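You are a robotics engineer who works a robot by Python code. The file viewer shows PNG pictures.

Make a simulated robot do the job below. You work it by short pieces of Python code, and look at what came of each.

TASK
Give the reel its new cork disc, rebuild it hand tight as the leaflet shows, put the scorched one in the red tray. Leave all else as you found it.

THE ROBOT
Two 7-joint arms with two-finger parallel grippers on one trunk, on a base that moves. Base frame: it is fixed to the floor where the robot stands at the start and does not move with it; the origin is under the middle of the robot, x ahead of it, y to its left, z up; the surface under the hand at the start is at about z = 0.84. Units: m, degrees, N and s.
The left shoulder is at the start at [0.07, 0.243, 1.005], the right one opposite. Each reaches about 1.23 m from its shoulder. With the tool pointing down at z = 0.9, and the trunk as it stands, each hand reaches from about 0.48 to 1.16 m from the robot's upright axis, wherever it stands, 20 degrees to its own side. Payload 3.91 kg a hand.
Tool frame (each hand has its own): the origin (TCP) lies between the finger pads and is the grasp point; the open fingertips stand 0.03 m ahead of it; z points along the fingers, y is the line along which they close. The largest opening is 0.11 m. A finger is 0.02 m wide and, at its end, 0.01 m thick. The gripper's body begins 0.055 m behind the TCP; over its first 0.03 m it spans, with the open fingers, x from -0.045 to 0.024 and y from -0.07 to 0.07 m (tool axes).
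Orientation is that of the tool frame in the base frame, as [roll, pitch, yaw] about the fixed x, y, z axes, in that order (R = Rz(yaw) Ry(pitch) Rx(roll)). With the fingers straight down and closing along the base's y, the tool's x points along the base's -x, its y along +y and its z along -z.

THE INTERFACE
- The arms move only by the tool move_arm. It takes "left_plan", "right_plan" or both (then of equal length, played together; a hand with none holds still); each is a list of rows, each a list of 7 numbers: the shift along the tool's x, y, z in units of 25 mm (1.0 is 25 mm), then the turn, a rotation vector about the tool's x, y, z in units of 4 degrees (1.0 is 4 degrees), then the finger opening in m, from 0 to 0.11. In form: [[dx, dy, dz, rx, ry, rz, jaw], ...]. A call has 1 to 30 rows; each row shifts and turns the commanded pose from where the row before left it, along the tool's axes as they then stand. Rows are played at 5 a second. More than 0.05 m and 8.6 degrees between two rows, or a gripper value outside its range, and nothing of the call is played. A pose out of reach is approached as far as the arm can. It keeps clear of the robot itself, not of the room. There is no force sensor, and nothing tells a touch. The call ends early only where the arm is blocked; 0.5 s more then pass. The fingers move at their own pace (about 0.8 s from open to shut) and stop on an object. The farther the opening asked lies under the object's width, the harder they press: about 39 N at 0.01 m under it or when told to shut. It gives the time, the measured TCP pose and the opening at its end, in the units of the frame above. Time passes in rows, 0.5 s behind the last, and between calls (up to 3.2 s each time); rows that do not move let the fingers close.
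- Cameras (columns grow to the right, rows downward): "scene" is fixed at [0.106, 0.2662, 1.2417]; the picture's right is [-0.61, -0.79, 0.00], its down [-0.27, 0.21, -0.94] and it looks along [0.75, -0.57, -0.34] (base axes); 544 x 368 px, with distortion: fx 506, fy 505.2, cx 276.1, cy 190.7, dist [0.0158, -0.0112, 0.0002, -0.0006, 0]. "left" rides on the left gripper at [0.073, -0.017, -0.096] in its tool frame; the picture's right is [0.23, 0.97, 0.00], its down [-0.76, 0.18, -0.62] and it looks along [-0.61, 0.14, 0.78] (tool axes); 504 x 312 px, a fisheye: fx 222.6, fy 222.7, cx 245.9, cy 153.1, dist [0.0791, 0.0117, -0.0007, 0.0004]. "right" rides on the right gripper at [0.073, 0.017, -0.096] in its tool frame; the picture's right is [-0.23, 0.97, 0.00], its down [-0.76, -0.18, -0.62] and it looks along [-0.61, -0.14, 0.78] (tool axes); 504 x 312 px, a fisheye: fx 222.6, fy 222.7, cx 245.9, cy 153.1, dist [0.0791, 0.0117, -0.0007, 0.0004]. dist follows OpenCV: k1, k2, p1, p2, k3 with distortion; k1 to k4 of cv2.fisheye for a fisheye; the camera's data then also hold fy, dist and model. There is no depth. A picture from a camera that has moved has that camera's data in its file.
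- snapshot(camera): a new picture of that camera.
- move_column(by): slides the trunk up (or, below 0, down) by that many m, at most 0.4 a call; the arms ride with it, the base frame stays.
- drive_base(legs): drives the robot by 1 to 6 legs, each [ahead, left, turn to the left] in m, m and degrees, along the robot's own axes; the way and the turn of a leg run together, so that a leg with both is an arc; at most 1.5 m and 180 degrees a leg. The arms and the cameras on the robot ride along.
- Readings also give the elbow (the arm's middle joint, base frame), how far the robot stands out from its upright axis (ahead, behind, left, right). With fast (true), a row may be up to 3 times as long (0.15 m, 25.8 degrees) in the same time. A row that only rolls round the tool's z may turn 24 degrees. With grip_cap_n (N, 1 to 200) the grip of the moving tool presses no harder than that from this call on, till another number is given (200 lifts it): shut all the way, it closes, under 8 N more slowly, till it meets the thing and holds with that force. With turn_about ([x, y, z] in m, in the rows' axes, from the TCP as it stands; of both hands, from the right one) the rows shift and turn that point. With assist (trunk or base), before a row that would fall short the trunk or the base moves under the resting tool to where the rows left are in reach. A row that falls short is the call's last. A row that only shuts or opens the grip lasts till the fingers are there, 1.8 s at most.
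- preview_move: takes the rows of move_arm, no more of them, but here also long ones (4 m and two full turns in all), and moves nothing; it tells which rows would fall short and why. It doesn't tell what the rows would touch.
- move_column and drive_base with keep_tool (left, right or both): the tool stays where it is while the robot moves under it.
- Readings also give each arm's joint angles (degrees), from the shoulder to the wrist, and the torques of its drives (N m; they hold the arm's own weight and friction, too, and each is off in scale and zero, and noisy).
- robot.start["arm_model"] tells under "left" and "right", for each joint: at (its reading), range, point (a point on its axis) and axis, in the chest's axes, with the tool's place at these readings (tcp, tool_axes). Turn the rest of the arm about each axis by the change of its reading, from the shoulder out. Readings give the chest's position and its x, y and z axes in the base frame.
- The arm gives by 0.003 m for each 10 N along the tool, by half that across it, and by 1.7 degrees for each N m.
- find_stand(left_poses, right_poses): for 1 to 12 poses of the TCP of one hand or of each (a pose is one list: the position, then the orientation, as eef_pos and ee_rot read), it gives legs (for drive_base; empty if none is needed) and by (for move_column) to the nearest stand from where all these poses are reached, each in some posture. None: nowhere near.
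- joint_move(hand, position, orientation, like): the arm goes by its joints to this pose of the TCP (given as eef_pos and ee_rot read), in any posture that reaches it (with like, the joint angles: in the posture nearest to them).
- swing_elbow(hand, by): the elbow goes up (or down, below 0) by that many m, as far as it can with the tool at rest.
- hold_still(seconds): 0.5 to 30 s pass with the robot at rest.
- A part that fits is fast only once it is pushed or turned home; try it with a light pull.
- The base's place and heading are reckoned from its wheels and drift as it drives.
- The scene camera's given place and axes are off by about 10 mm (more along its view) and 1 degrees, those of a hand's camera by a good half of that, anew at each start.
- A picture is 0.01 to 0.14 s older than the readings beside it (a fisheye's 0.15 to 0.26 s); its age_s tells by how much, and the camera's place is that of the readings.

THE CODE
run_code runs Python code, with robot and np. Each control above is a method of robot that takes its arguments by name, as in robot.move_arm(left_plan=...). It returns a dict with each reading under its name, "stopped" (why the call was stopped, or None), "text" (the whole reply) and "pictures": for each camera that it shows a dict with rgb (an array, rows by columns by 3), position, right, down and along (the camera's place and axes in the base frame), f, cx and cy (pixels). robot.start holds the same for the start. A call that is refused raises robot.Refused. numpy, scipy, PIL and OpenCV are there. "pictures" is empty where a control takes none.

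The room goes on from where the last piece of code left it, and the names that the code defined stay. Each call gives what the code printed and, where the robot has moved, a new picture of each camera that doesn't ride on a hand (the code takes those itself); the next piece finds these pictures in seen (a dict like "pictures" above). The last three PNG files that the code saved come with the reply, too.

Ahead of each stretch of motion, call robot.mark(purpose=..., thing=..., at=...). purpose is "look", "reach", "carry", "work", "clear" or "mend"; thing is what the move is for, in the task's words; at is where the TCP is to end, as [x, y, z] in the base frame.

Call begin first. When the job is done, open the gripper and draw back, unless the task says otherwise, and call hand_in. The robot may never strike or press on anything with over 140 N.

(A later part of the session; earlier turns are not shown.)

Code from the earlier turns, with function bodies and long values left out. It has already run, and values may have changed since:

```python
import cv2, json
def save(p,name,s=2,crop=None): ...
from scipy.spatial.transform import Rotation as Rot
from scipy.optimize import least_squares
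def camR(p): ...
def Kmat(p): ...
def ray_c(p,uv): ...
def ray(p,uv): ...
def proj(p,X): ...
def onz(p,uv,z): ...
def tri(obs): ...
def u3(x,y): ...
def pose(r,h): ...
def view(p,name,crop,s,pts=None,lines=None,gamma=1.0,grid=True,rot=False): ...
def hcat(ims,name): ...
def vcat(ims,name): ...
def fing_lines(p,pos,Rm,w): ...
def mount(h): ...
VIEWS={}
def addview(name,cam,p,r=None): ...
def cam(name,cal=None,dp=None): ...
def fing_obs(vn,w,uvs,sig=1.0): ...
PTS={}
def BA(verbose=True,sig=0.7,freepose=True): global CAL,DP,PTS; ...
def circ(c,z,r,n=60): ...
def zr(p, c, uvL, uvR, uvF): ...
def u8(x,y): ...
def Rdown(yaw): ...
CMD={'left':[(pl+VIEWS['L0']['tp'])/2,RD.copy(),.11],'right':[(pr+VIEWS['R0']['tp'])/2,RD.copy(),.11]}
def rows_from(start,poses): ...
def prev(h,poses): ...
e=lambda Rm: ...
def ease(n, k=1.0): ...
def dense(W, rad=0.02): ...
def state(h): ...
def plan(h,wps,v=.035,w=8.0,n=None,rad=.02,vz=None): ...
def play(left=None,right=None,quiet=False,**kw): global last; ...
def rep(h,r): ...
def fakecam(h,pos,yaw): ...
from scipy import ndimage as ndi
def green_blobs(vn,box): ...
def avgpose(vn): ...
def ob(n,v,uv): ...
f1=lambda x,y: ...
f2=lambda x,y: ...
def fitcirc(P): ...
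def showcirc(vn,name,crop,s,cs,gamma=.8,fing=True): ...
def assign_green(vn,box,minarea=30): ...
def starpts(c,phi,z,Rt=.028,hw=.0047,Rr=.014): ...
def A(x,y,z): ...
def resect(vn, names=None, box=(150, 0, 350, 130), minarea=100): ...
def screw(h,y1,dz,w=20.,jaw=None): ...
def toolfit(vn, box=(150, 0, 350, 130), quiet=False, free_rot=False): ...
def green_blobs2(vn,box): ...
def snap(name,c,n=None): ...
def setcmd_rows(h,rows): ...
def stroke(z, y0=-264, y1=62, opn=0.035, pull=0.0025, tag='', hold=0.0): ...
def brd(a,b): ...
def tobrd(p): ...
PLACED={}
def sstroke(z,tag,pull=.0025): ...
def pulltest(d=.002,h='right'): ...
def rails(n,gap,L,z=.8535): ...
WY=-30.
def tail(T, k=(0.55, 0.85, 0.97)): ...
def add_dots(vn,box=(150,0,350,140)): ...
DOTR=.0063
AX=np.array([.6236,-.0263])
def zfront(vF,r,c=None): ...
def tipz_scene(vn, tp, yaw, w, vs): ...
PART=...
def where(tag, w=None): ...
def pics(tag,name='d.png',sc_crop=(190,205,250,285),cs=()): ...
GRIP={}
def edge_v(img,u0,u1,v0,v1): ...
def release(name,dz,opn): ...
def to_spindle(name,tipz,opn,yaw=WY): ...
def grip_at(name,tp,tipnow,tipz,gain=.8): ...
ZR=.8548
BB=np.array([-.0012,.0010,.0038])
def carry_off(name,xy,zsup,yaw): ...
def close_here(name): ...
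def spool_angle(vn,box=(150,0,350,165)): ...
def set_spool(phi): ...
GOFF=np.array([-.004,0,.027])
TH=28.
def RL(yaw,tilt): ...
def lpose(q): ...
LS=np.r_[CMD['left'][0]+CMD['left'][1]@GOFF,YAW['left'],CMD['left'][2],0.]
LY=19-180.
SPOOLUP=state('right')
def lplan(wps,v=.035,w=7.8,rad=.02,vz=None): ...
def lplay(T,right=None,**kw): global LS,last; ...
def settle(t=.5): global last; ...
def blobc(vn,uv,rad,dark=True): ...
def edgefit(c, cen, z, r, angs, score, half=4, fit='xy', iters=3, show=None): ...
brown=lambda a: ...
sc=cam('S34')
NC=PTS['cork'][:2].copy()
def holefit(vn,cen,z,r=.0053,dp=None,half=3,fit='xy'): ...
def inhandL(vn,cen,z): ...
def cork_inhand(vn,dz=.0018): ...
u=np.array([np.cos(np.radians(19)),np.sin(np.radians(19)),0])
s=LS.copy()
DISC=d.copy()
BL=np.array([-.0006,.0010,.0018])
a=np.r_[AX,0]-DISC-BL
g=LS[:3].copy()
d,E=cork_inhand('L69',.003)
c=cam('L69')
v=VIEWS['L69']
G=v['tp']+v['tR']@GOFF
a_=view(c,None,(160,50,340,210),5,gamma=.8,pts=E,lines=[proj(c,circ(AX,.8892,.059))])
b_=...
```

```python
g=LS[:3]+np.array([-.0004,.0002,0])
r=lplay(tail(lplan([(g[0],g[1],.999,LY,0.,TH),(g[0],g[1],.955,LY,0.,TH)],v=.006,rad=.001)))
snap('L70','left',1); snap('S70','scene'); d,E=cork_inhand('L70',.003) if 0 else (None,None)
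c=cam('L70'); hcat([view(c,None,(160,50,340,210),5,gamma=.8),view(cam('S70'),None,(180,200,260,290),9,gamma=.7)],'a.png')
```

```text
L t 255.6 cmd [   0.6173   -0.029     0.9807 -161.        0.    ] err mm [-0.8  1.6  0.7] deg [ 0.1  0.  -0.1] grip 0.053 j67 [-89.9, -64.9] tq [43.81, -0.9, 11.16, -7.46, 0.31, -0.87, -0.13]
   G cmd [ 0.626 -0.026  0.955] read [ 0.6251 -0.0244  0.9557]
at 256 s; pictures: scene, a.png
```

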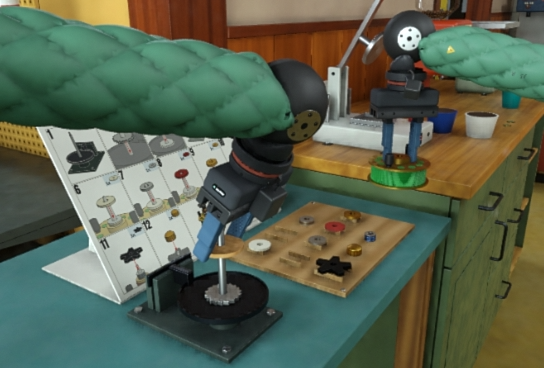

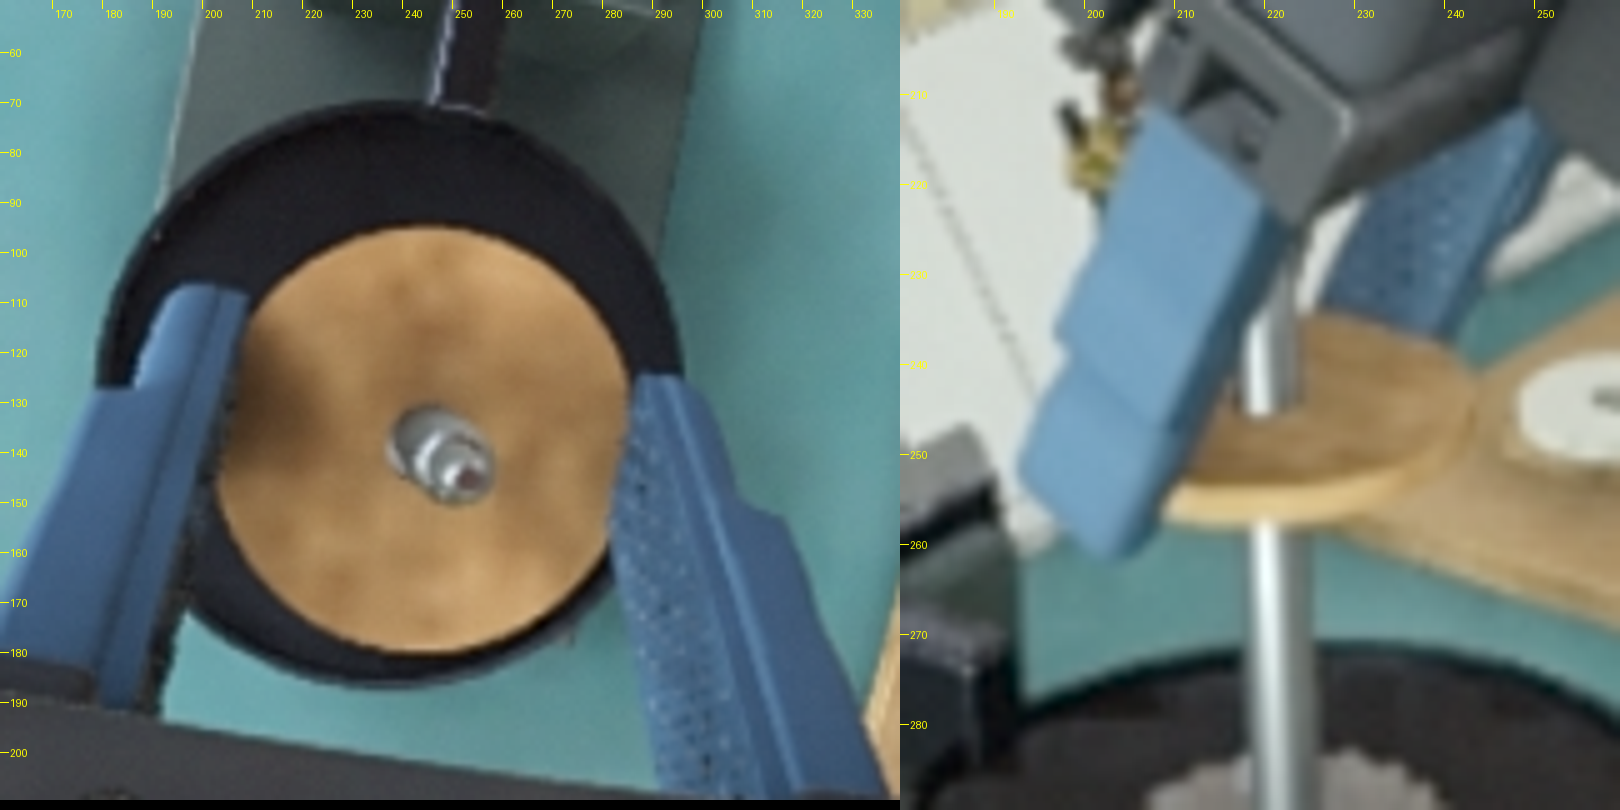

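```python
g=LS[:3].copy()
r=lplay(tail(lplan([(g[0],g[1],.8920,LY,0.,TH)],v=.011)))
robot.mark(purpose='clear',thing='new cork disc',at=[.69,.21,1.06])
r=lplay([(g[0],g[1],.8920,LY,.070,TH)])
snap('L71','left',1); snap('S71','scene')
c=cam('L71'); hcat([view(c,None,(160,50,340,210),5,gamma=.8),view(cam('S71'),None,(170,240,280,325),9,gamma=.7)],'a.png')
```

```text
L t 257.8 cmd [   0.6173   -0.029     0.9177 -161.        0.    ] err mm [-0.6  1.6  0.8] deg [ 0.1  0.  -0.2] grip 0.053 j67 [-87.8, -61.6] tq [43.68, -1.87, 12.37, -6.87, 0.3, -0.78, -0.21]
   G cmd [ 0.626 -0.026  0.892] read [ 0.6253 -0.0244  0.8928]
L t 258.4 cmd [   0.6173   -0.029     0.9177 -161.        0.07  ] err mm [-0.5  2.2  1.9] deg [ 0.3  0.1 -0.1] grip 0.0701 j67 [-87.8, -61.6] tq [44.75, 0.82, 11.37, -6.89, 0.18, -0.61, -0.22]
   G cmd [ 0.626 -0.026  0.892] read [ 0.6254 -0.0237  0.8939]
at 258 s; pictures: scene, a.png
```

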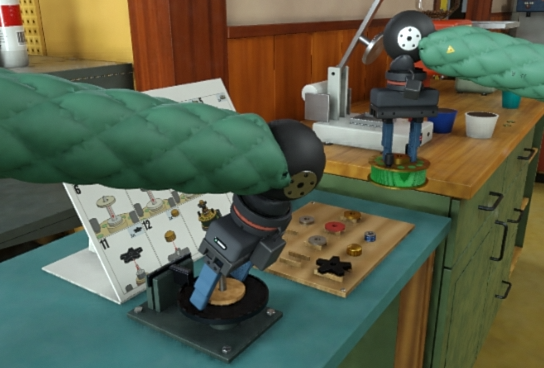

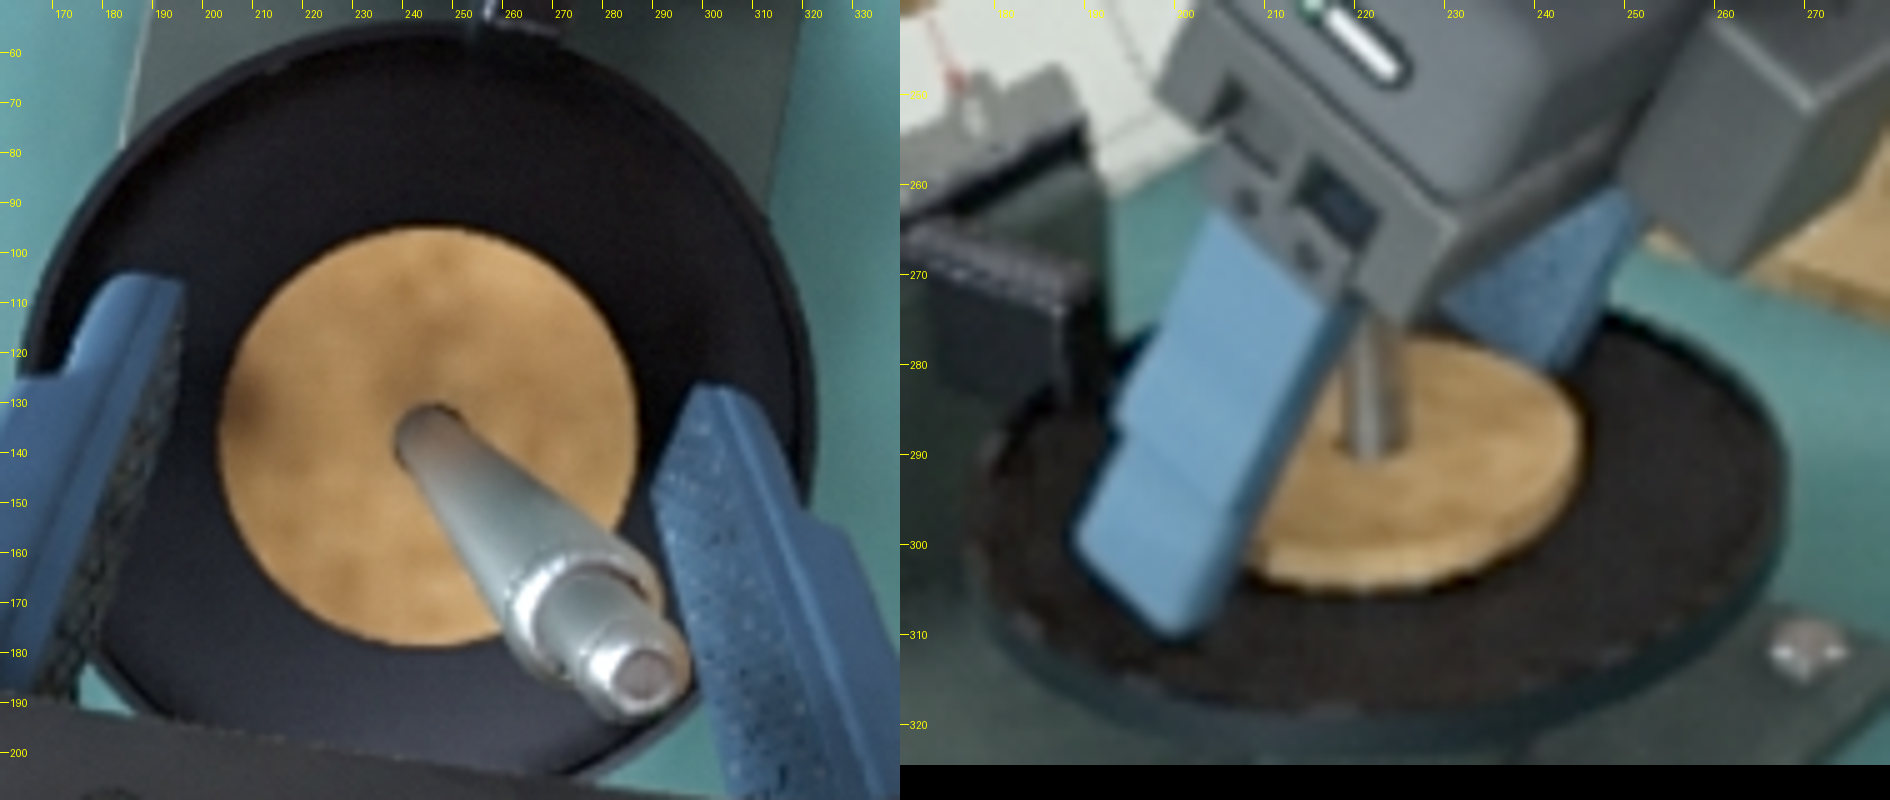

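```python
g=LS[:3].copy()
TL=lplan([(g[0],g[1],1.045,LY,.075,TH),(.66,.13,1.05,-110,.075,14),(.6932,.2075,1.033,-38,.075,0)],v=.035,vz=.024,rad=[.025,.06])
s=state('right'); U=SPOOLUP
TR=tail(plan('right',[(.66,-.25,1.09,WY,0.),(U[0],U[1],1.088,WY,0.),(U[0],U[1],1.070,WY,0.)],v=.035,rad=[.1,.008]))
k=len(TL)+3-len(TR); print(len(TL),len(TR),k)
robot.mark(purpose='carry',thing='spool back onto the spindle (left hand draws back)',at=[float(AX[0]),float(AX[1]),.962])
r=lplay(TL,right=np.r_[np.repeat([s],max(k,8),0),TR])
settle(); rep('right',last)
snap('R72','right',1); snap('S72','scene'); snap('L72','left',1)
hcat([view(cam('R51'),None,(160,0,400,200),3,gamma=.7),view(cam('R72'),None,(160,0,400,200),3,gamma=.7)],'d.png')
hcat([view(cam('S51'),None,(165,140,280,250),7,gamma=.7),view(cam('S72'),None,(165,140,280,250),7,gamma=.7)],'e.png')
```

```text
27 18 12
R t 265.6 cmd [  0.6243  -0.0279   1.07   -30.       0.    ] err mm [-1.7  3.   2.7] deg [-0.2  0.3 -0.3] grip 0.0367 j67 [98.7, -68.0] tq [42.94, -1.72, 18.14, -6.49, 0.13, 0.19, 0.07]
L t 265.6 cmd [  0.69    0.21    1.06  -38.      0.075] err mm [-0.9  3.7  0.5] deg [-0.1 -0.   0.1] grip 0.0755 j67 [-91.0, 20.4] tq [40.45, -10.46, 11.84, -9.2, 0.33, -0.33, 0.11]
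   G cmd [0.6932 0.2075 1.033 ] read [0.6923 0.2112 1.0335]
R t 266.1 cmd [  0.6243  -0.0279   1.07   -30.       0.    ] err mm [-1.6  3.2  2.7] deg [-0.2  0.3 -0.3] grip 0.0367 j67 [98.7, -68.0] tq [42.19, -0.72, 18.37, -6.21, 0.07, -0.04, 0.03]
at 266 s; pictures: scene, d.png, e.png
```

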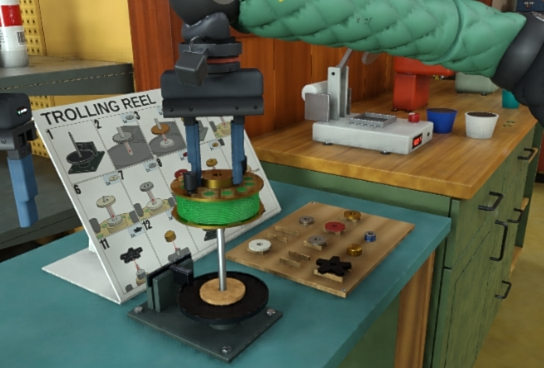

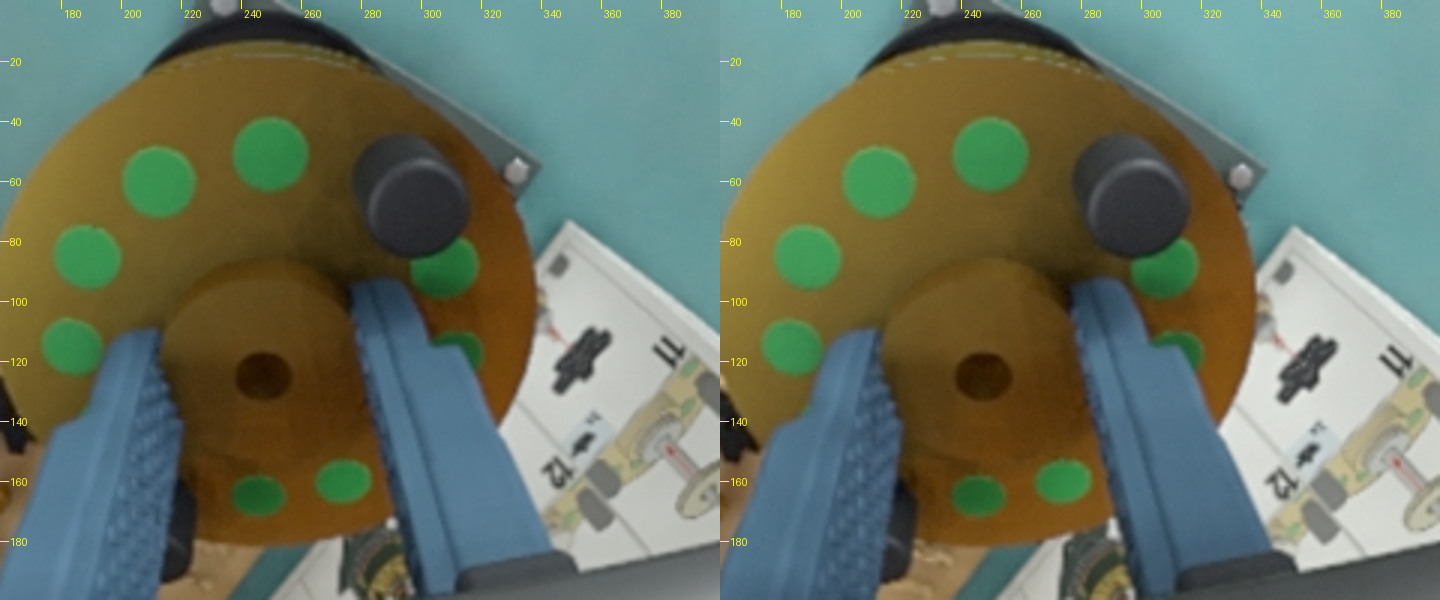

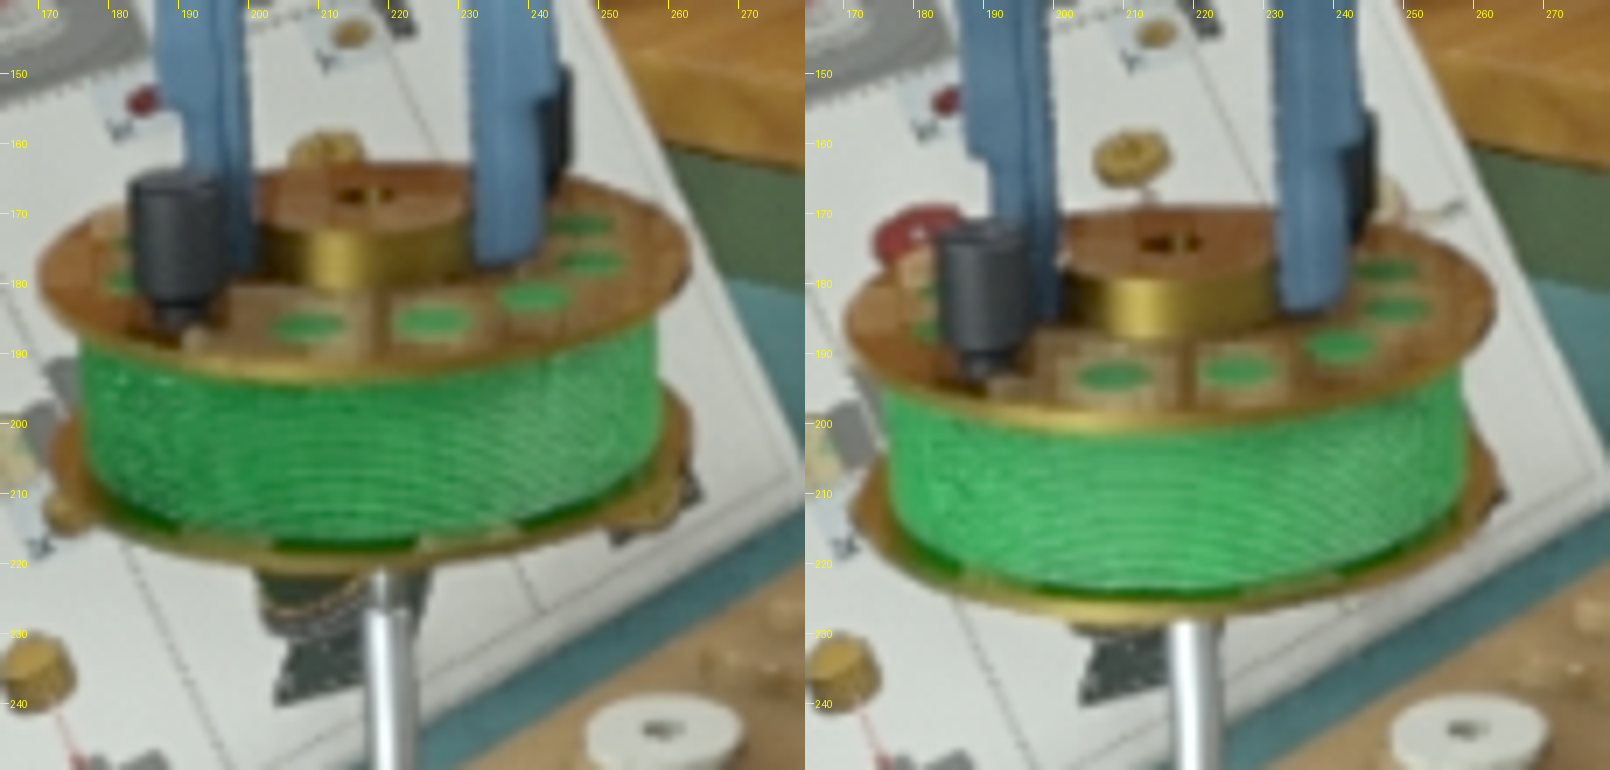

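```python
def track(vA,vB,uvA,uvB0,h=9):
    # sub-pixel match of a patch from view A in view B
    A_=cv2.cvtColor(VIEWS[vA]['p']['rgb'],cv2.COLOR_RGB2GRAY).astype(np.float32); B_=cv2.cvtColor(VIEWS[vB]['p']['rgb'],cv2.COLOR_RGB2GRAY).astype(np.float32)
    P=cv2.getRectSubPix(A_,(2*h+1,2*h+1),tuple(map(float,uvA))); P=(P-P.mean())/P.std()
    def f(x):
        yy,xx=np.mgrid[-h:h+1,-h:h+1]; Q=ndi.map_coordinates(B_,[yy+x[1],xx+x[0]],order=3,mode='nearest'); return ((Q-Q.mean())/Q.std()-P).ravel()
    best=min((least_squares(f,np.array(uvB0)+d) for d in[(0,0),(1.5,0),(-1.5,0),(0,1.5),(0,-1.5)]),key=lambda s:s.cost)
    return best.x,np.sqrt(np.mean(best.fun**2))
FE=[('boltFL',PTS['boltFL']),('lBL',PTS['lBL'])]
for n,X in FE:
    a=proj(cam('R51'),X)[0]; b=proj(cam('R72'),X)[0]; m,e_=track('R51','R72',a,b,6); print(n,a.round(1),'pred',b.round(2),'meas',m.round(2),round(e_,2),'-> world shift mm',((onz(cam('R72'),m,X[2])[0]-X)*1000).round(1))
print('R51',VIEWS['R51']['tp'],'R72',VIEWS['R72']['tp'],'grip',VIEWS['Rgspool']['tp'],'R50',VIEWS['R50']['tp'])
print('axis px at z=1.042',proj(sc,[(*AX,1.042),(*AX,1.051),(*AX,.9307),(*AX,.971)]))
gold=lambda a:a[...,0]-a[...,2]
for vn,z in(('S51',1.0505),('S72',1.0415),('S50',.971),('Sgspool',.9307)):
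    c=cam(vn); q=proj(c,circ(AX,z,.0556,720)); 
    x,e_,E=edgefit(c,AX,z,.0556,np.r_[np.arange(35,75,3),np.arange(-135,-95,3)],gold,half=2.5,fit='xyr'); d=x[:2]-AX
    print(vn,'lateral (to the picture right) mm',round(d@np.array([-.507,-.862])*1000,2),x[3].round(4),round(e_,2))
hcat([view(cam(v),None,(0,100,110,220),7,gamma=.8) for v in('L51','L72')],'d.png')
```

```text
boltFL [332.5  56.9] pred [334.14  58.87] meas [333.93  58.58] 0.22 -> world shift mm [-0.6 -0.   0. ]
lBL [350.1  74.4] pred [351.9   76.57] meas [351.71  76.14] 0.13 -> world shift mm [-0.8  0.1  0. ]
R51 [ 0.6229 -0.026   1.0811] R72 [ 0.6227 -0.0254  1.0726] grip [ 0.6231 -0.0263  0.9618] R50 [ 0.6228 -0.0257  1.002 ]
axis px at z=1.042 [[217.5689 181.8906]
 [217.2169 174.8086]
 [221.6128 263.9288]
 [220.2113 235.3519]]
S51 lateral (to the picture right) mm -0.4 0.0592 0.22
S72 lateral (to the picture right) mm -0.78 0.0551 0.11
S50 lateral (to the picture right) mm -0.24 0.0543 0.17
Sgspool lateral (to the picture right) mm -1.13 0.0562 0.07
at 266 s; pictures: d.png
```

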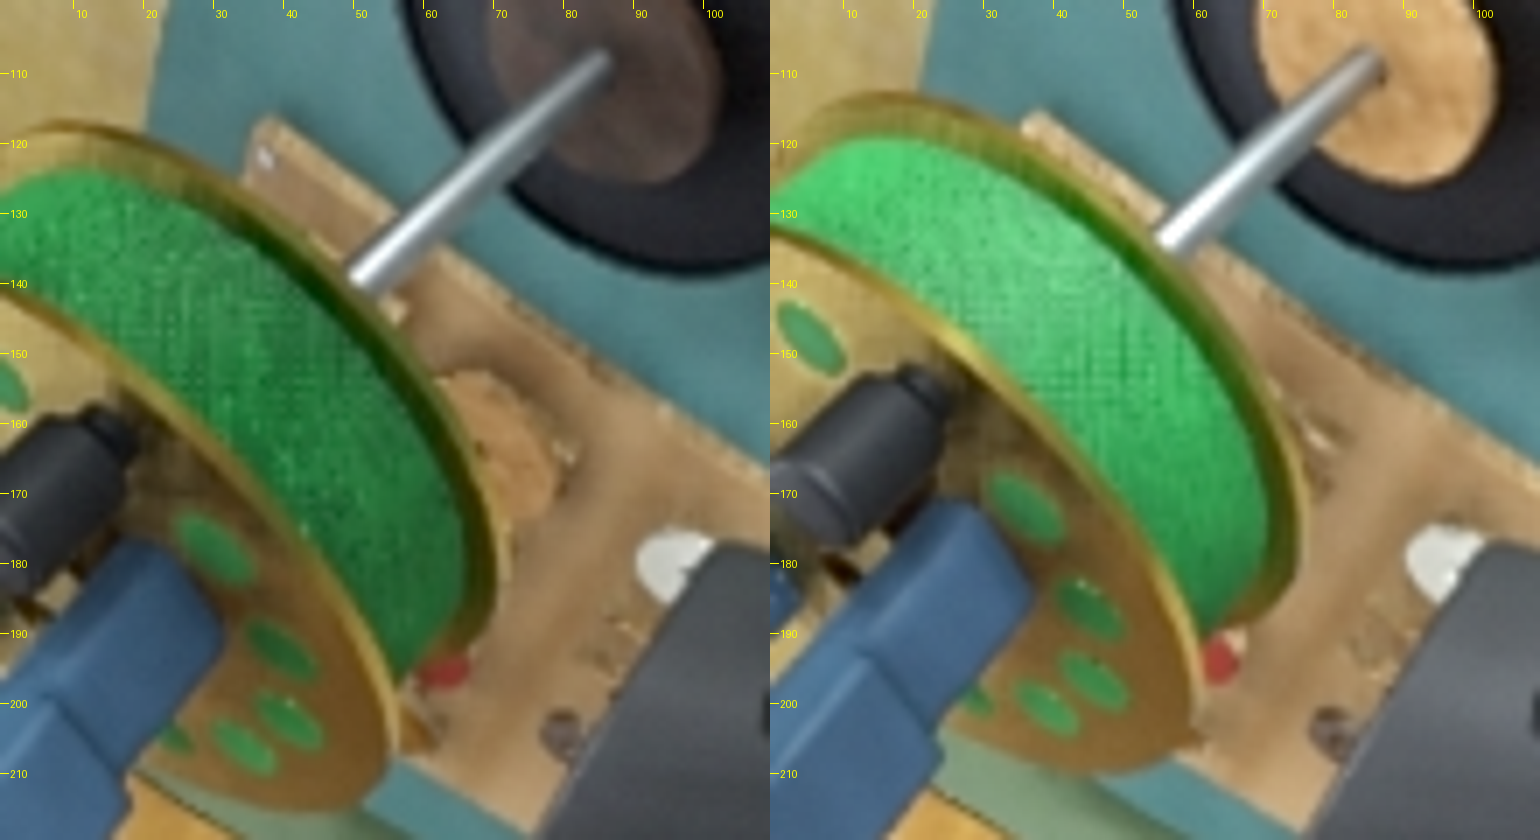

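```python
s=state('right'); x,y=s[0]-.0002,s[1]-.0005
r=play(right=tail(plan('right',[(x,y,1.067,WY,0.),(x,y,1.035,WY,0.)],v=.005,rad=.001)))
snap('R73','right',1); snap('S73','scene')
hcat([view(cam('R73'),None,(160,20,340,200),4,gamma=.7),view(cam('S73'),None,(165,170,280,280),7,gamma=.7)],'d.png')
```

```text
R t 268.4 cmd [  0.6241  -0.0284   1.035  -30.       0.    ] err mm [-0.3  2.5  3.2] deg [-0.1  0.2 -0.1] grip 0.0367 j67 [97.0, -67.2] tq [42.64, -0.79, 19.09, -6.0, 0.17, -0.03, -0.13]
at 268 s; pictures: scene, d.png
```

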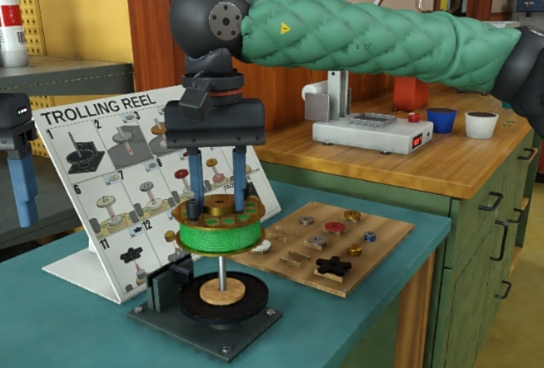

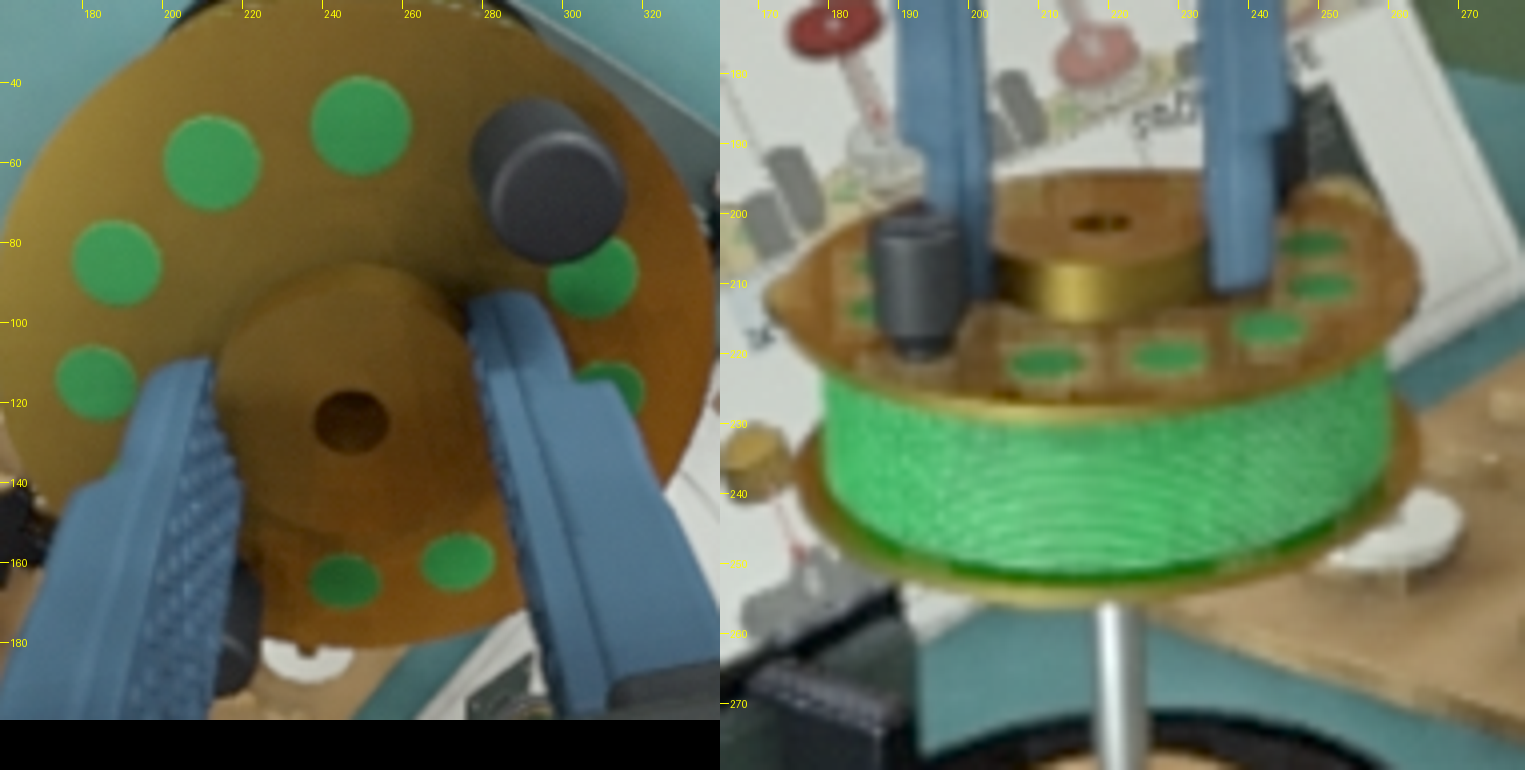

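```python
r=play(right=tail(plan('right',[(x,y,.9586,WY,0.)],v=.012)))
snap('R74','right',1); snap('S74','scene')
hcat([view(cam('Sgspool'),None,(170,200,275,330),8,gamma=.7),view(cam('S74'),None,(170,200,275,330),8,gamma=.7)],'d.png')
for uv in((212,279.5),(230,278),(243.5,273)): print(track('Sgspool','S74',uv,uv,6))
```

```text
R t 270.7 cmd [  0.6241  -0.0284   0.9586 -30.       0.    ] err mm [-1.3  1.1  4.5] deg [-0.1  0.4 -0.3] grip 0.0367 j67 [93.1, -66.1] tq [42.73, -0.71, 18.73, -4.07, 0.11, 0.06, -0.03]
(array([212.1258, 278.9153]), np.float32(0.34451285))
(array([230.0661, 277.7592]), np.float32(0.3431037))
(array([243.5017, 273.0057]), np.float32(0.3303906))
at 271 s; pictures: scene, d.png
```

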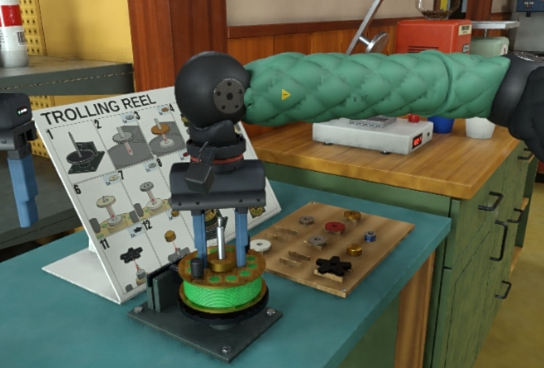

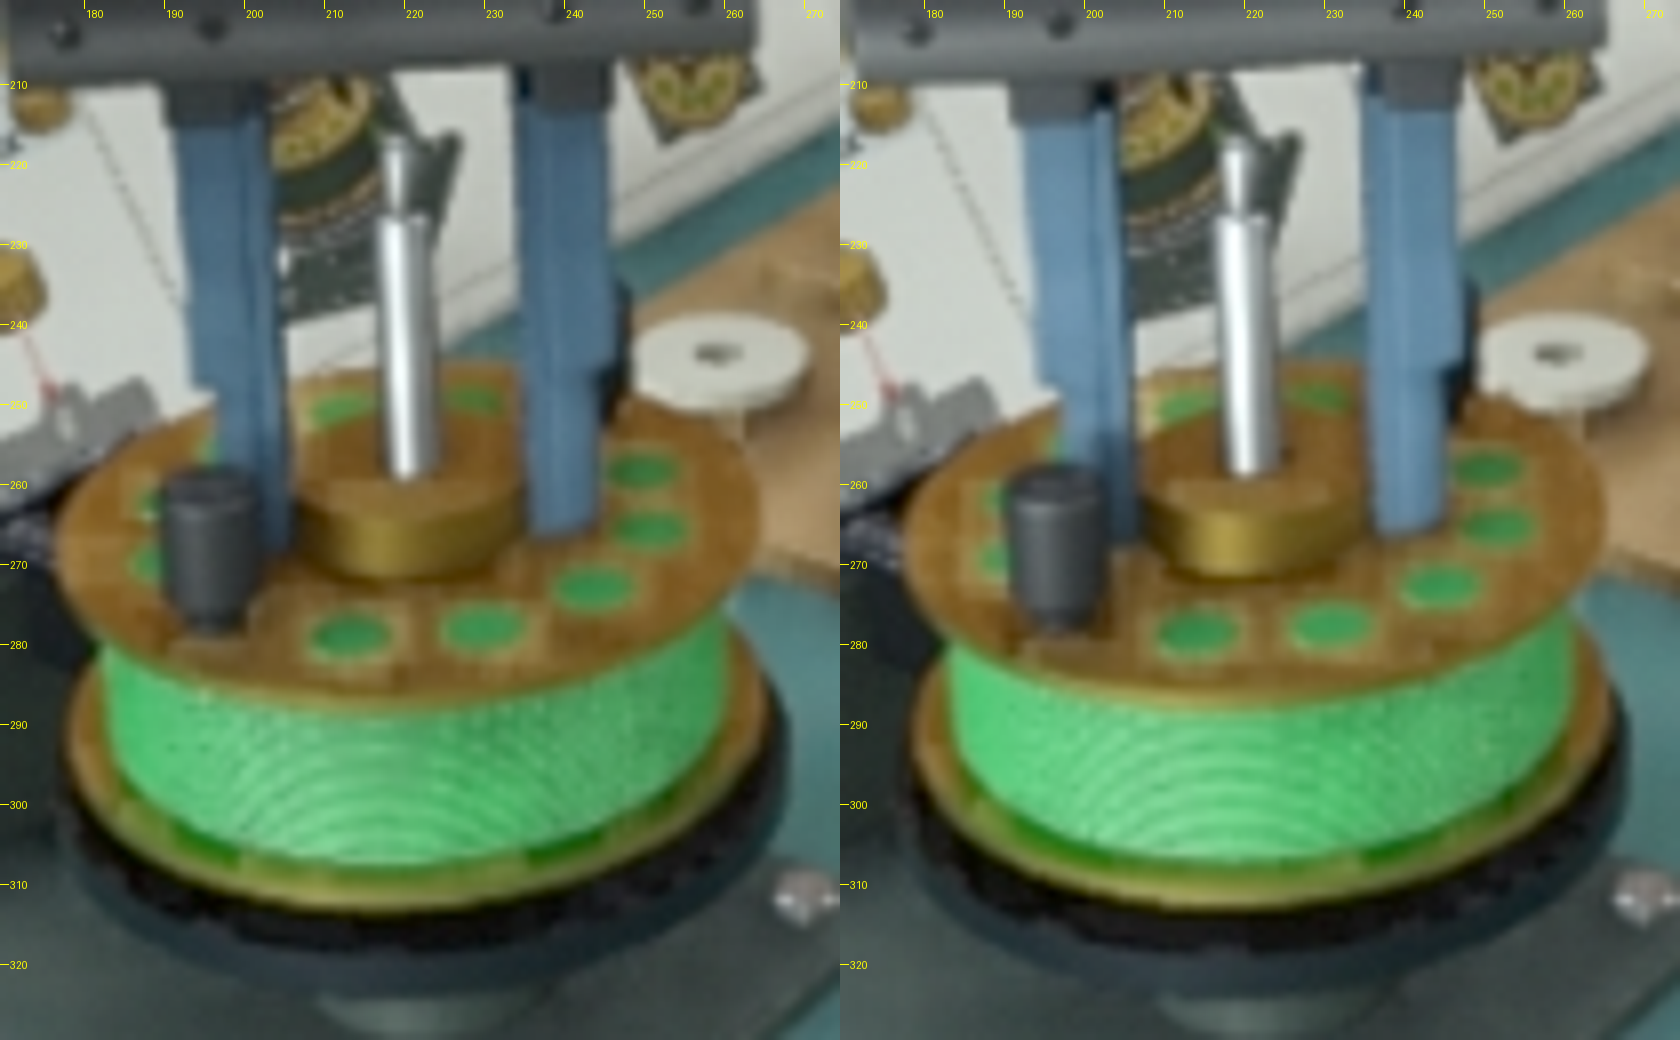

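```python
ZSUP={'bearing':.8462,'spring':.8462,'white':ZR,'steel':ZR,'red':ZR,'brass':ZR}
PICKDZ={'bearing':.0003,'white':.0006,'steel':.0,'red':.0,'brass':.0012,'spring':.0}
def inhand(vn,name,zt=None,show=False):
    # centre of a washer's top face relative to the TCP (base axes), from its hole and far rim
    c=cam(vn); v=VIEWS[vn]; P=PART[name]; yaw=v['cmd']['right'][3]; tp=v['tp']
    z=tp[2]+zt
    a=c['rgb'].astype(float).sum(2); W=ndi.uniform_filter(a,7)[108:135,236:258]; j,i=np.unravel_index(W.argmin(),W.shape)
    X=onz(c,(236+i,108+j+1.5),z)[0]
    xh,eh,Eh=edgefit(c,X[:2],z,.0053,yaw+180+np.arange(-85,86,10),lambda a:-a.sum(2),half=3.5,fit='xy')
    d=xh[:2]-tp[:2]; dt=Rdown(yaw)[:2,:2].T@d
    print('  ',vn,'hole in tool x,y mm',(dt*1000).round(2),'res',round(eh,2))
    return dt,Eh
for n in('bearing','white','steel','red','brass','spring'):
    hang=GRIP[n][1][2]-PART[n]['zt']; g=GRIP[n][1]
    inhand('Rp'+n,n,-hang); print('      at the spindle the axis was at',(Rdown(WY)[:2,:2].T@(AX-g[:2])*1000).round(2),'top below TCP',round(hang,4))
def fetch(name,prevname,opn_prev,opn):
    s=state('right'); robot.mark(purpose='clear',thing=prevname,at=[float(s[0]),float(s[1]),1.05])
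    r=play(right=[(*s[:4],opn_prev)],quiet=True); snap('Rr'+prevname,'right',1); snap('Sr'+prevname,'scene')
    p=PLACED[name].copy(); p[2]+=PICKDZ[name]; robot.mark(purpose='reach',thing=name+' on the parts board',at=[float(v) for v in p[:3]+BB])
    f=.5
    W=[(s[0],s[1],1.05,s[3],opn_prev),(s[0]+(p[0]-s[0])*f,s[1]+(p[1]-s[1])*f,1.05,s[3]+(p[3]-s[3])*f,opn),(p[0],p[1],.96,p[3],opn),(*p[:4],opn)]
    r=play(right=tail(plan('right',W,rad=[.018,.06,.04],v=.036,vz=.028)))
    snap('Rf'+name,'right',1); snap('Sf'+name,'scene')
    zt=ZSUP[name]+PART[name]['zt']-PART[name]['zb']; dt,E=inhand('Rf'+name,name,zt-VIEWS['Rf'+name]['tp'][2])
    print('   TCP z',VIEWS['Rf'+name]['tp'][2].round(4),'top below TCP',round(VIEWS['Rf'+name]['tp'][2]-zt,4),'was',round(GRIP[name][1][2]-PART[name]['zt'],4))
    hcat([view(cam('P'+name),None,(195,65,305,165),6,gamma=.7),view(cam('Rf'+name),None,(195,65,305,165),6,gamma=.7,pts=E),view(cam('Sf'+name),None,(195,210,245,280),9,gamma=.7)],'d.png')
    return dt
dt=fetch('bearing','spool',.050,.041)
```

```text
Rpbearing hole in tool x,y mm [-0.47  0.03] res 0.08
      at the spindle the axis was at [-0.18  0.01] top below TCP 0.0257
   Rpwhite hole in tool x,y mm [-0.54  0.25] res 0.1
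      at the spindle the axis was at [-0.06 -0.41] top below TCP 0.0248
   Rpsteel hole in tool x,y mm [0.92 0.12] res 0.1
      at the spindle the axis was at [1.59 0.49] top below TCP 0.0275
   Rpred hole in tool x,y mm [-1.67  0.14] res 0.1
      at the spindle the axis was at [-0.8 -0.2] top below TCP 0.0256
   Rpbrass hole in tool x,y mm [-0.36 -0.01] res 0.09
      at the spindle the axis was at [0.53 0.68] top below TCP 0.0269
   Rpspring hole in tool x,y mm [0.84 0.19] res 0.09
      at the spindle the axis was at [0.67 0.42] top below TCP 0.0203
R t 276.1 cmd [  0.8086  -0.3288   0.874  -30.       0.041 ] err mm [-2.7  1.4  4.2] deg [ 0.   0.1 -0. ] grip 0.0408 j67 [92.5, -104.8] tq [40.57, -1.68, 19.72, -2.38, -0.17, -0.19, -0.06]
   Rfbearing hole in tool x,y mm [-2.11  0.23] res 0.02
   TCP z 0.8774 top below TCP 0.0247 was 0.0257
at 276 s; pictures: scene, d.png
```

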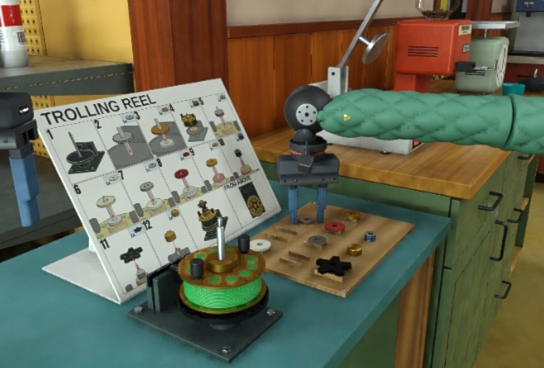

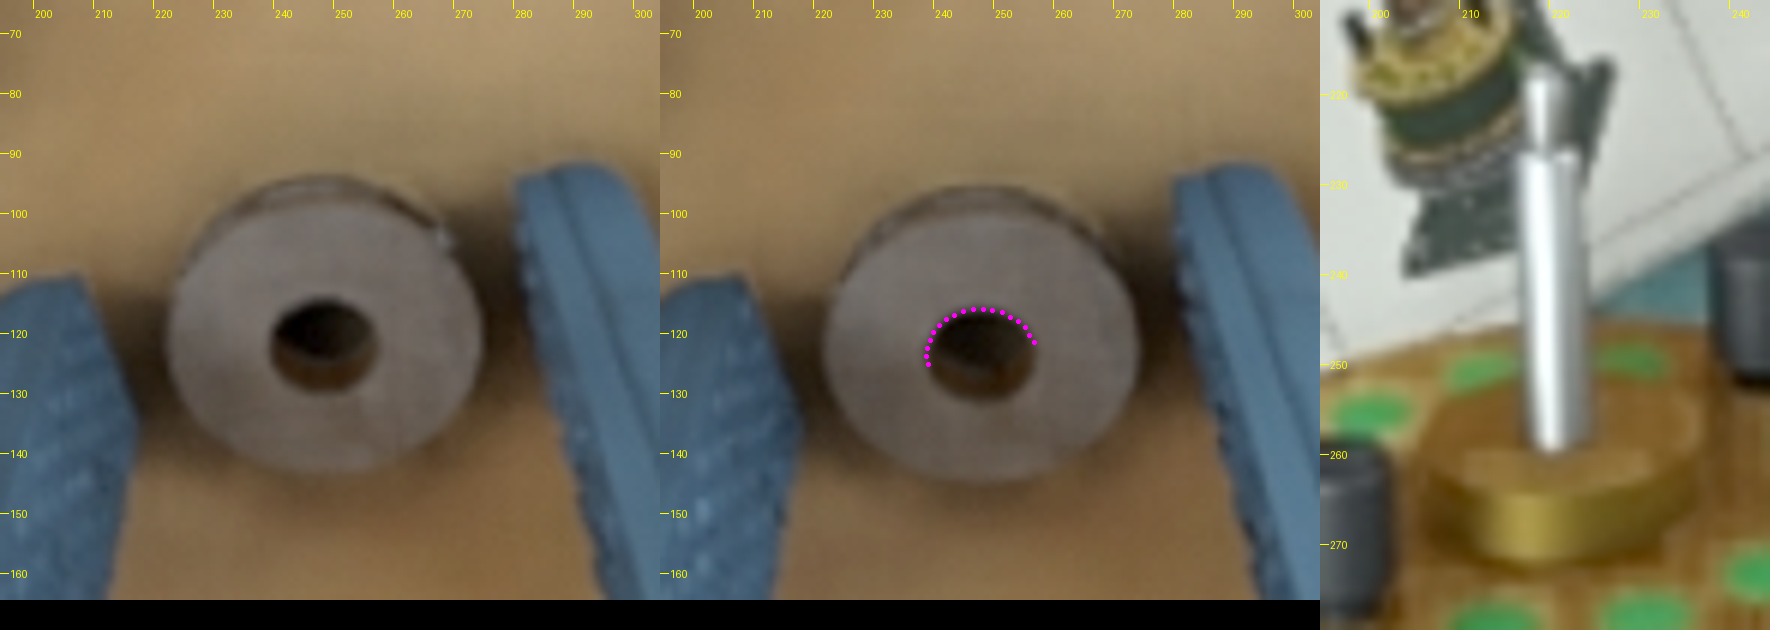

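```python
GD0={n:PTS[n].copy() for n in PTS if n[0]=='g'}; GC=fitcirc(list(GD0.values()))[0][:2]; print('dot ring centre',GC,'tip',PTS['tip'])
AX=np.array([.6237,-.0262])
SPOOL=np.array([0,0,0,-4.8])
def set_spool(x):
    Rz=Rot.from_euler('z',x[3],degrees=True).as_matrix()[:2,:2]
    for n,p in GD0.items(): PTS[n]=np.r_[GC+x[:2]+Rz@(p[:2]-GC),p[2]+x[2]]
set_spool(SPOOL)
def toolfit(vn,box=(140,0,360,175),quiet=False):
    v=VIEWS[vn]; c=cam(vn); gs=[n for n in PTS if n[0]=='g']; q=proj(c,[PTS[n] for n in gs]); P=[];U=[]
    for u,w,n in green_blobs2(vn,box):
        d=np.linalg.norm(q-(u,w),axis=1); i=d.argmin()
        X=PTS[gs[i]]; cc=proj(c,circ(X[:2],X[2],DOTR,24)); ar=cv2.contourArea(cc.astype(np.float32))
        if d[i]<9 and n>.94*ar: P.append(X);U.append((u,w)-(cc[:-1].mean(0)-q[i]))
    P=np.array(P);U=np.array(U); Gc=np.r_[GC+SPOOL[:2],0]
    def f(x):
        Pp=(P-Gc)@Rot.from_rotvec([0,0,x[6]]).as_matrix().T+Gc
        return np.r_[((proj(cam(vn,dp=x[:6]),Pp)-U)/.15).ravel(),x[3:6]/.0015,x[:3]/np.array([.002,.002,.0008]),x[6]/.2]
    s=least_squares(f,np.zeros(7),x_scale=.001)
    if not quiet: print(vn,'n',len(P),'tool',(v['tp']+s.x[:3]).round(4),'read',v['tp'].round(4),'spool turn',np.degrees(s.x[6]).round(1),'rms',(np.sqrt(np.mean(s.fun[:2*len(P)]**2))*.15).round(2))
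    if abs(np.degrees(s.x[6]))>1.5: SPOOL[3]+=np.degrees(s.x[6]); set_spool(SPOOL)
    return s.x[:6]
BS=np.array([-.0007,.0020,.0034]); HAND={}
def pick_and_hover(name,dt,gain=.7,dz=0.):
    s=state('right'); g=s[:3].copy(); g[:2]+=Rdown(s[3])[:2,:2]@(dt-np.array([-.0005,0]))*gain; g[2]+=dz
    rows=([(*g,s[3],s[4])] if np.linalg.norm(g-s[:3])>.0004 else [])+[(*g,s[3],0.)]
    r=play(right=rows,grip_cap_n=20); snap('Rc'+name,'right',1); w=r['right_grip_width']; P=PART[name]
    print('   width',w,'before',VIEWS['Rg'+name]['r']['right_grip_width'])
    assert abs(w-VIEWS['Rg'+name]['r']['right_grip_width'])<.002
    tz=np.mean([VIEWS['Rc'+name]['tp'][2],VIEWS['Rf'+name]['tp'][2]+dz]); zt=ZSUP[name]+P['zt']-P['zb']-tz; hang=tz-ZSUP[name]
    dt,E=inhand('Rc'+name,name,zt); HAND[name]=dict(zt=zt,hang=hang,dt=dt); print('   hang',round(hang,4),'was',round(GRIP[name][1][2]-P['zb'],4))
    off=Rdown(WY)[:2,:2]@(dt+np.array([.0004,0])); a=np.r_[AX-off,.9965+.004+hang]-BS; s=state('right')
    robot.mark(purpose='carry',thing=name+' onto the spindle',at=[float(AX[0]),float(AX[1]),float(P['zb']+hang)]); f=.55
    W=[(s[0],s[1],.96,s[3],0),(s[0]+(a[0]-s[0])*f,s[1]+(a[1]-s[1])*f,1.06,s[3]+(WY-s[3])*f,0),(a[0],a[1],1.06,WY,0),(*a,WY,0)]
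    r=play(right=tail(plan('right',W,rad=[.04,.06,.02],v=.036,vz=.028))); settle(); return aim(name)
def aim(name):
    vn='Ra'+name; snap(vn,'right',1); snap('Sa'+name,'scene'); snap('La'+name,'left',1); dp=toolfit(vn); VIEWS[vn]['fit']=dp; tp=VIEWS[vn]['tp']+dp[:3]; H=HAND[name]
    dt2,E=inhand(vn,name,H['zt']); off=Rdown(WY)[:2,:2]@(H['dt']+np.array([.0004,0])); err=tp[:2]+off-AX
    print('   part off the axis mm',(err*1000).round(1),'bottom above the tip mm',round((tp[2]-H['hang']-.9962)*1000,1),'bias',((tp-CMD['right'][0])*1000).round(1))
    cc=tp[:2]+off; P=PART[name]; c=cam(vn,dp=dp); cs=[(cc,tp[2]+H['zt'],P['r']),(AX,.96,.0045),(AX,.945,.0045)]
    hcat([view(c,None,(205,55,295,155),7,gamma=.7,lines=[proj(c,circ(*q)) for q in cs]),view(sc|{'rgb':VIEWS['Sa'+name]['p']['rgb']},None,(195,190,245,250),11,gamma=.7,lines=[proj(sc,circ(*cs[0]))]),view(cam('La'+name),None,(10,115,70,180),9,gamma=.7)],'d.png')
    return err,tp
err,tp=pick_and_hover('bearing',dt)
```

```text
dot ring centre [ 0.6237 -0.0262] tip [ 0.6237 -0.0261  0.9957]
R t 277.4 cmd [  0.8096  -0.3292   0.874  -30.       0.    ] err mm [-2.3  0.4  2.6] deg [ 0.2  0.1 -0.1] grip 0.0272 j67 [92.6, -105.0] tq [40.14, -2.13, 18.46, -1.1, 0.04, -0.19, -0.07]
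   width 0.0272 before 0.0273
   Rcbearing hole in tool x,y mm [-0.26  0.12] res 0.07
   hang 0.0311 was 0.0322
R t 281.6 cmd [  0.6245  -0.0284   1.0282 -30.       0.    ] err mm [-0.7  2.8  2.4] deg [-0.   0.1  0.1] grip 0.0272 j67 [96.5, -67.4] tq [41.08, -1.71, 18.03, -5.07, -0.1, -0.11, -0.05]
Rabearing n 6 tool [ 0.6238 -0.0255  1.031 ] read [ 0.6235 -0.0254  1.0312] spool turn 0.6 rms 0.05
   Rabearing hole in tool x,y mm [-0.68  0.22] res 0.25
   part off the axis mm [0.1 0.9] bottom above the tip mm 3.7 bias [-0.6  2.9  2.8]
at 282 s; pictures: scene, d.png
```

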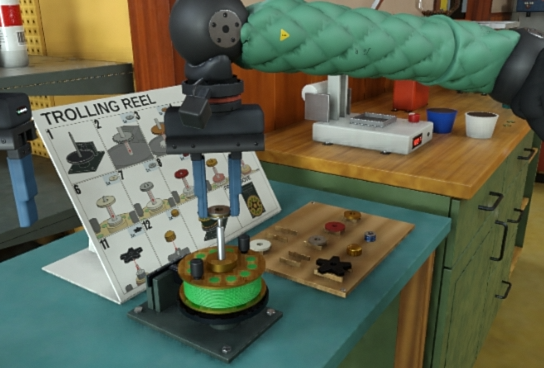

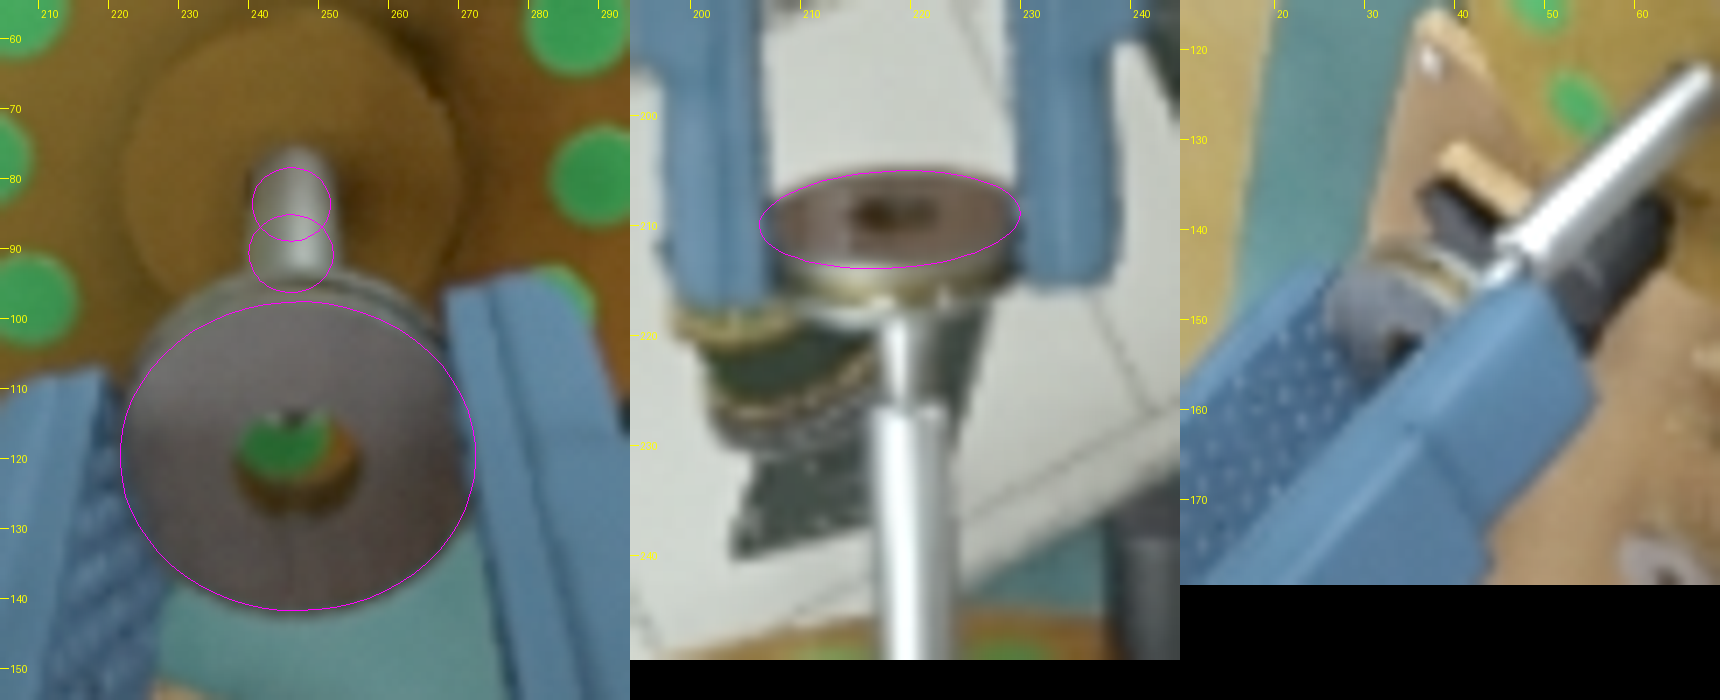

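```python
DZ=.0004
def thread(name,err,tp,gain=.8,press=.0003):
    s=state('right'); H=HAND[name]; x,y=s[:2]-err*gain; bz=tp[2]-s[2]
    z1=.972+H['hang']-bz; z2=PART[name]['zb']+DZ+H['hang']-bz-press
    T=plan('right',[(x,y,s[2]-.002,WY,0.),(x,y,z1,WY,0.),(x,y,z2+.003,WY,0.)],v=.0065,rad=.001)
    k=np.nonzero(T[:,2]<=z1+.001)[0][0]+1 if (T[:,2]<=z1+.001).any() else len(T)
    T=np.r_[T,[(x,y,z2+d,WY,0.) for d in(.001,.0002,0)]]
    r=play(right=T)
    tp=where('t'+name); print('   expected TCP z',round(PART[name]['zb']+DZ+H['hang'],4))
    P=PART[name]; hcat([view(cam('Rg'+name),None,(200,70,300,165),5,gamma=.7),view(cam('Rt'+name),None,(200,70,300,165),5,gamma=.7),view(cam('Sg'+name),None,(197,215,243,278),9,gamma=.7),view(cam('St'+name),None,(197,215,243,278),9,gamma=.7)],'d.png')
thread('bearing',err,tp)
```

```text
R t 285.0 cmd [  0.6244  -0.0291   0.9694 -30.       0.    ] err mm [-1.2  2.7  2.9] deg [0.  0.1 0.1] grip 0.0272 j67 [93.2, -66.6] tq [41.69, 0.33, 17.91, -3.87, 0.37, 0.52, -0.16]
Rtbearing n 4 tool [ 0.6232 -0.0265  0.974 ] read [ 0.6237 -0.0265  0.9719] spool turn 0.6 rms 0.07
   off axis mm [-0.5 -0.3] tips z (dots) 0.944 scene [0.9446 0.9426] bias [-1.3  2.6  4.6]
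   expected TCP z 0.9725
at 285 s; pictures: scene, d.png
```

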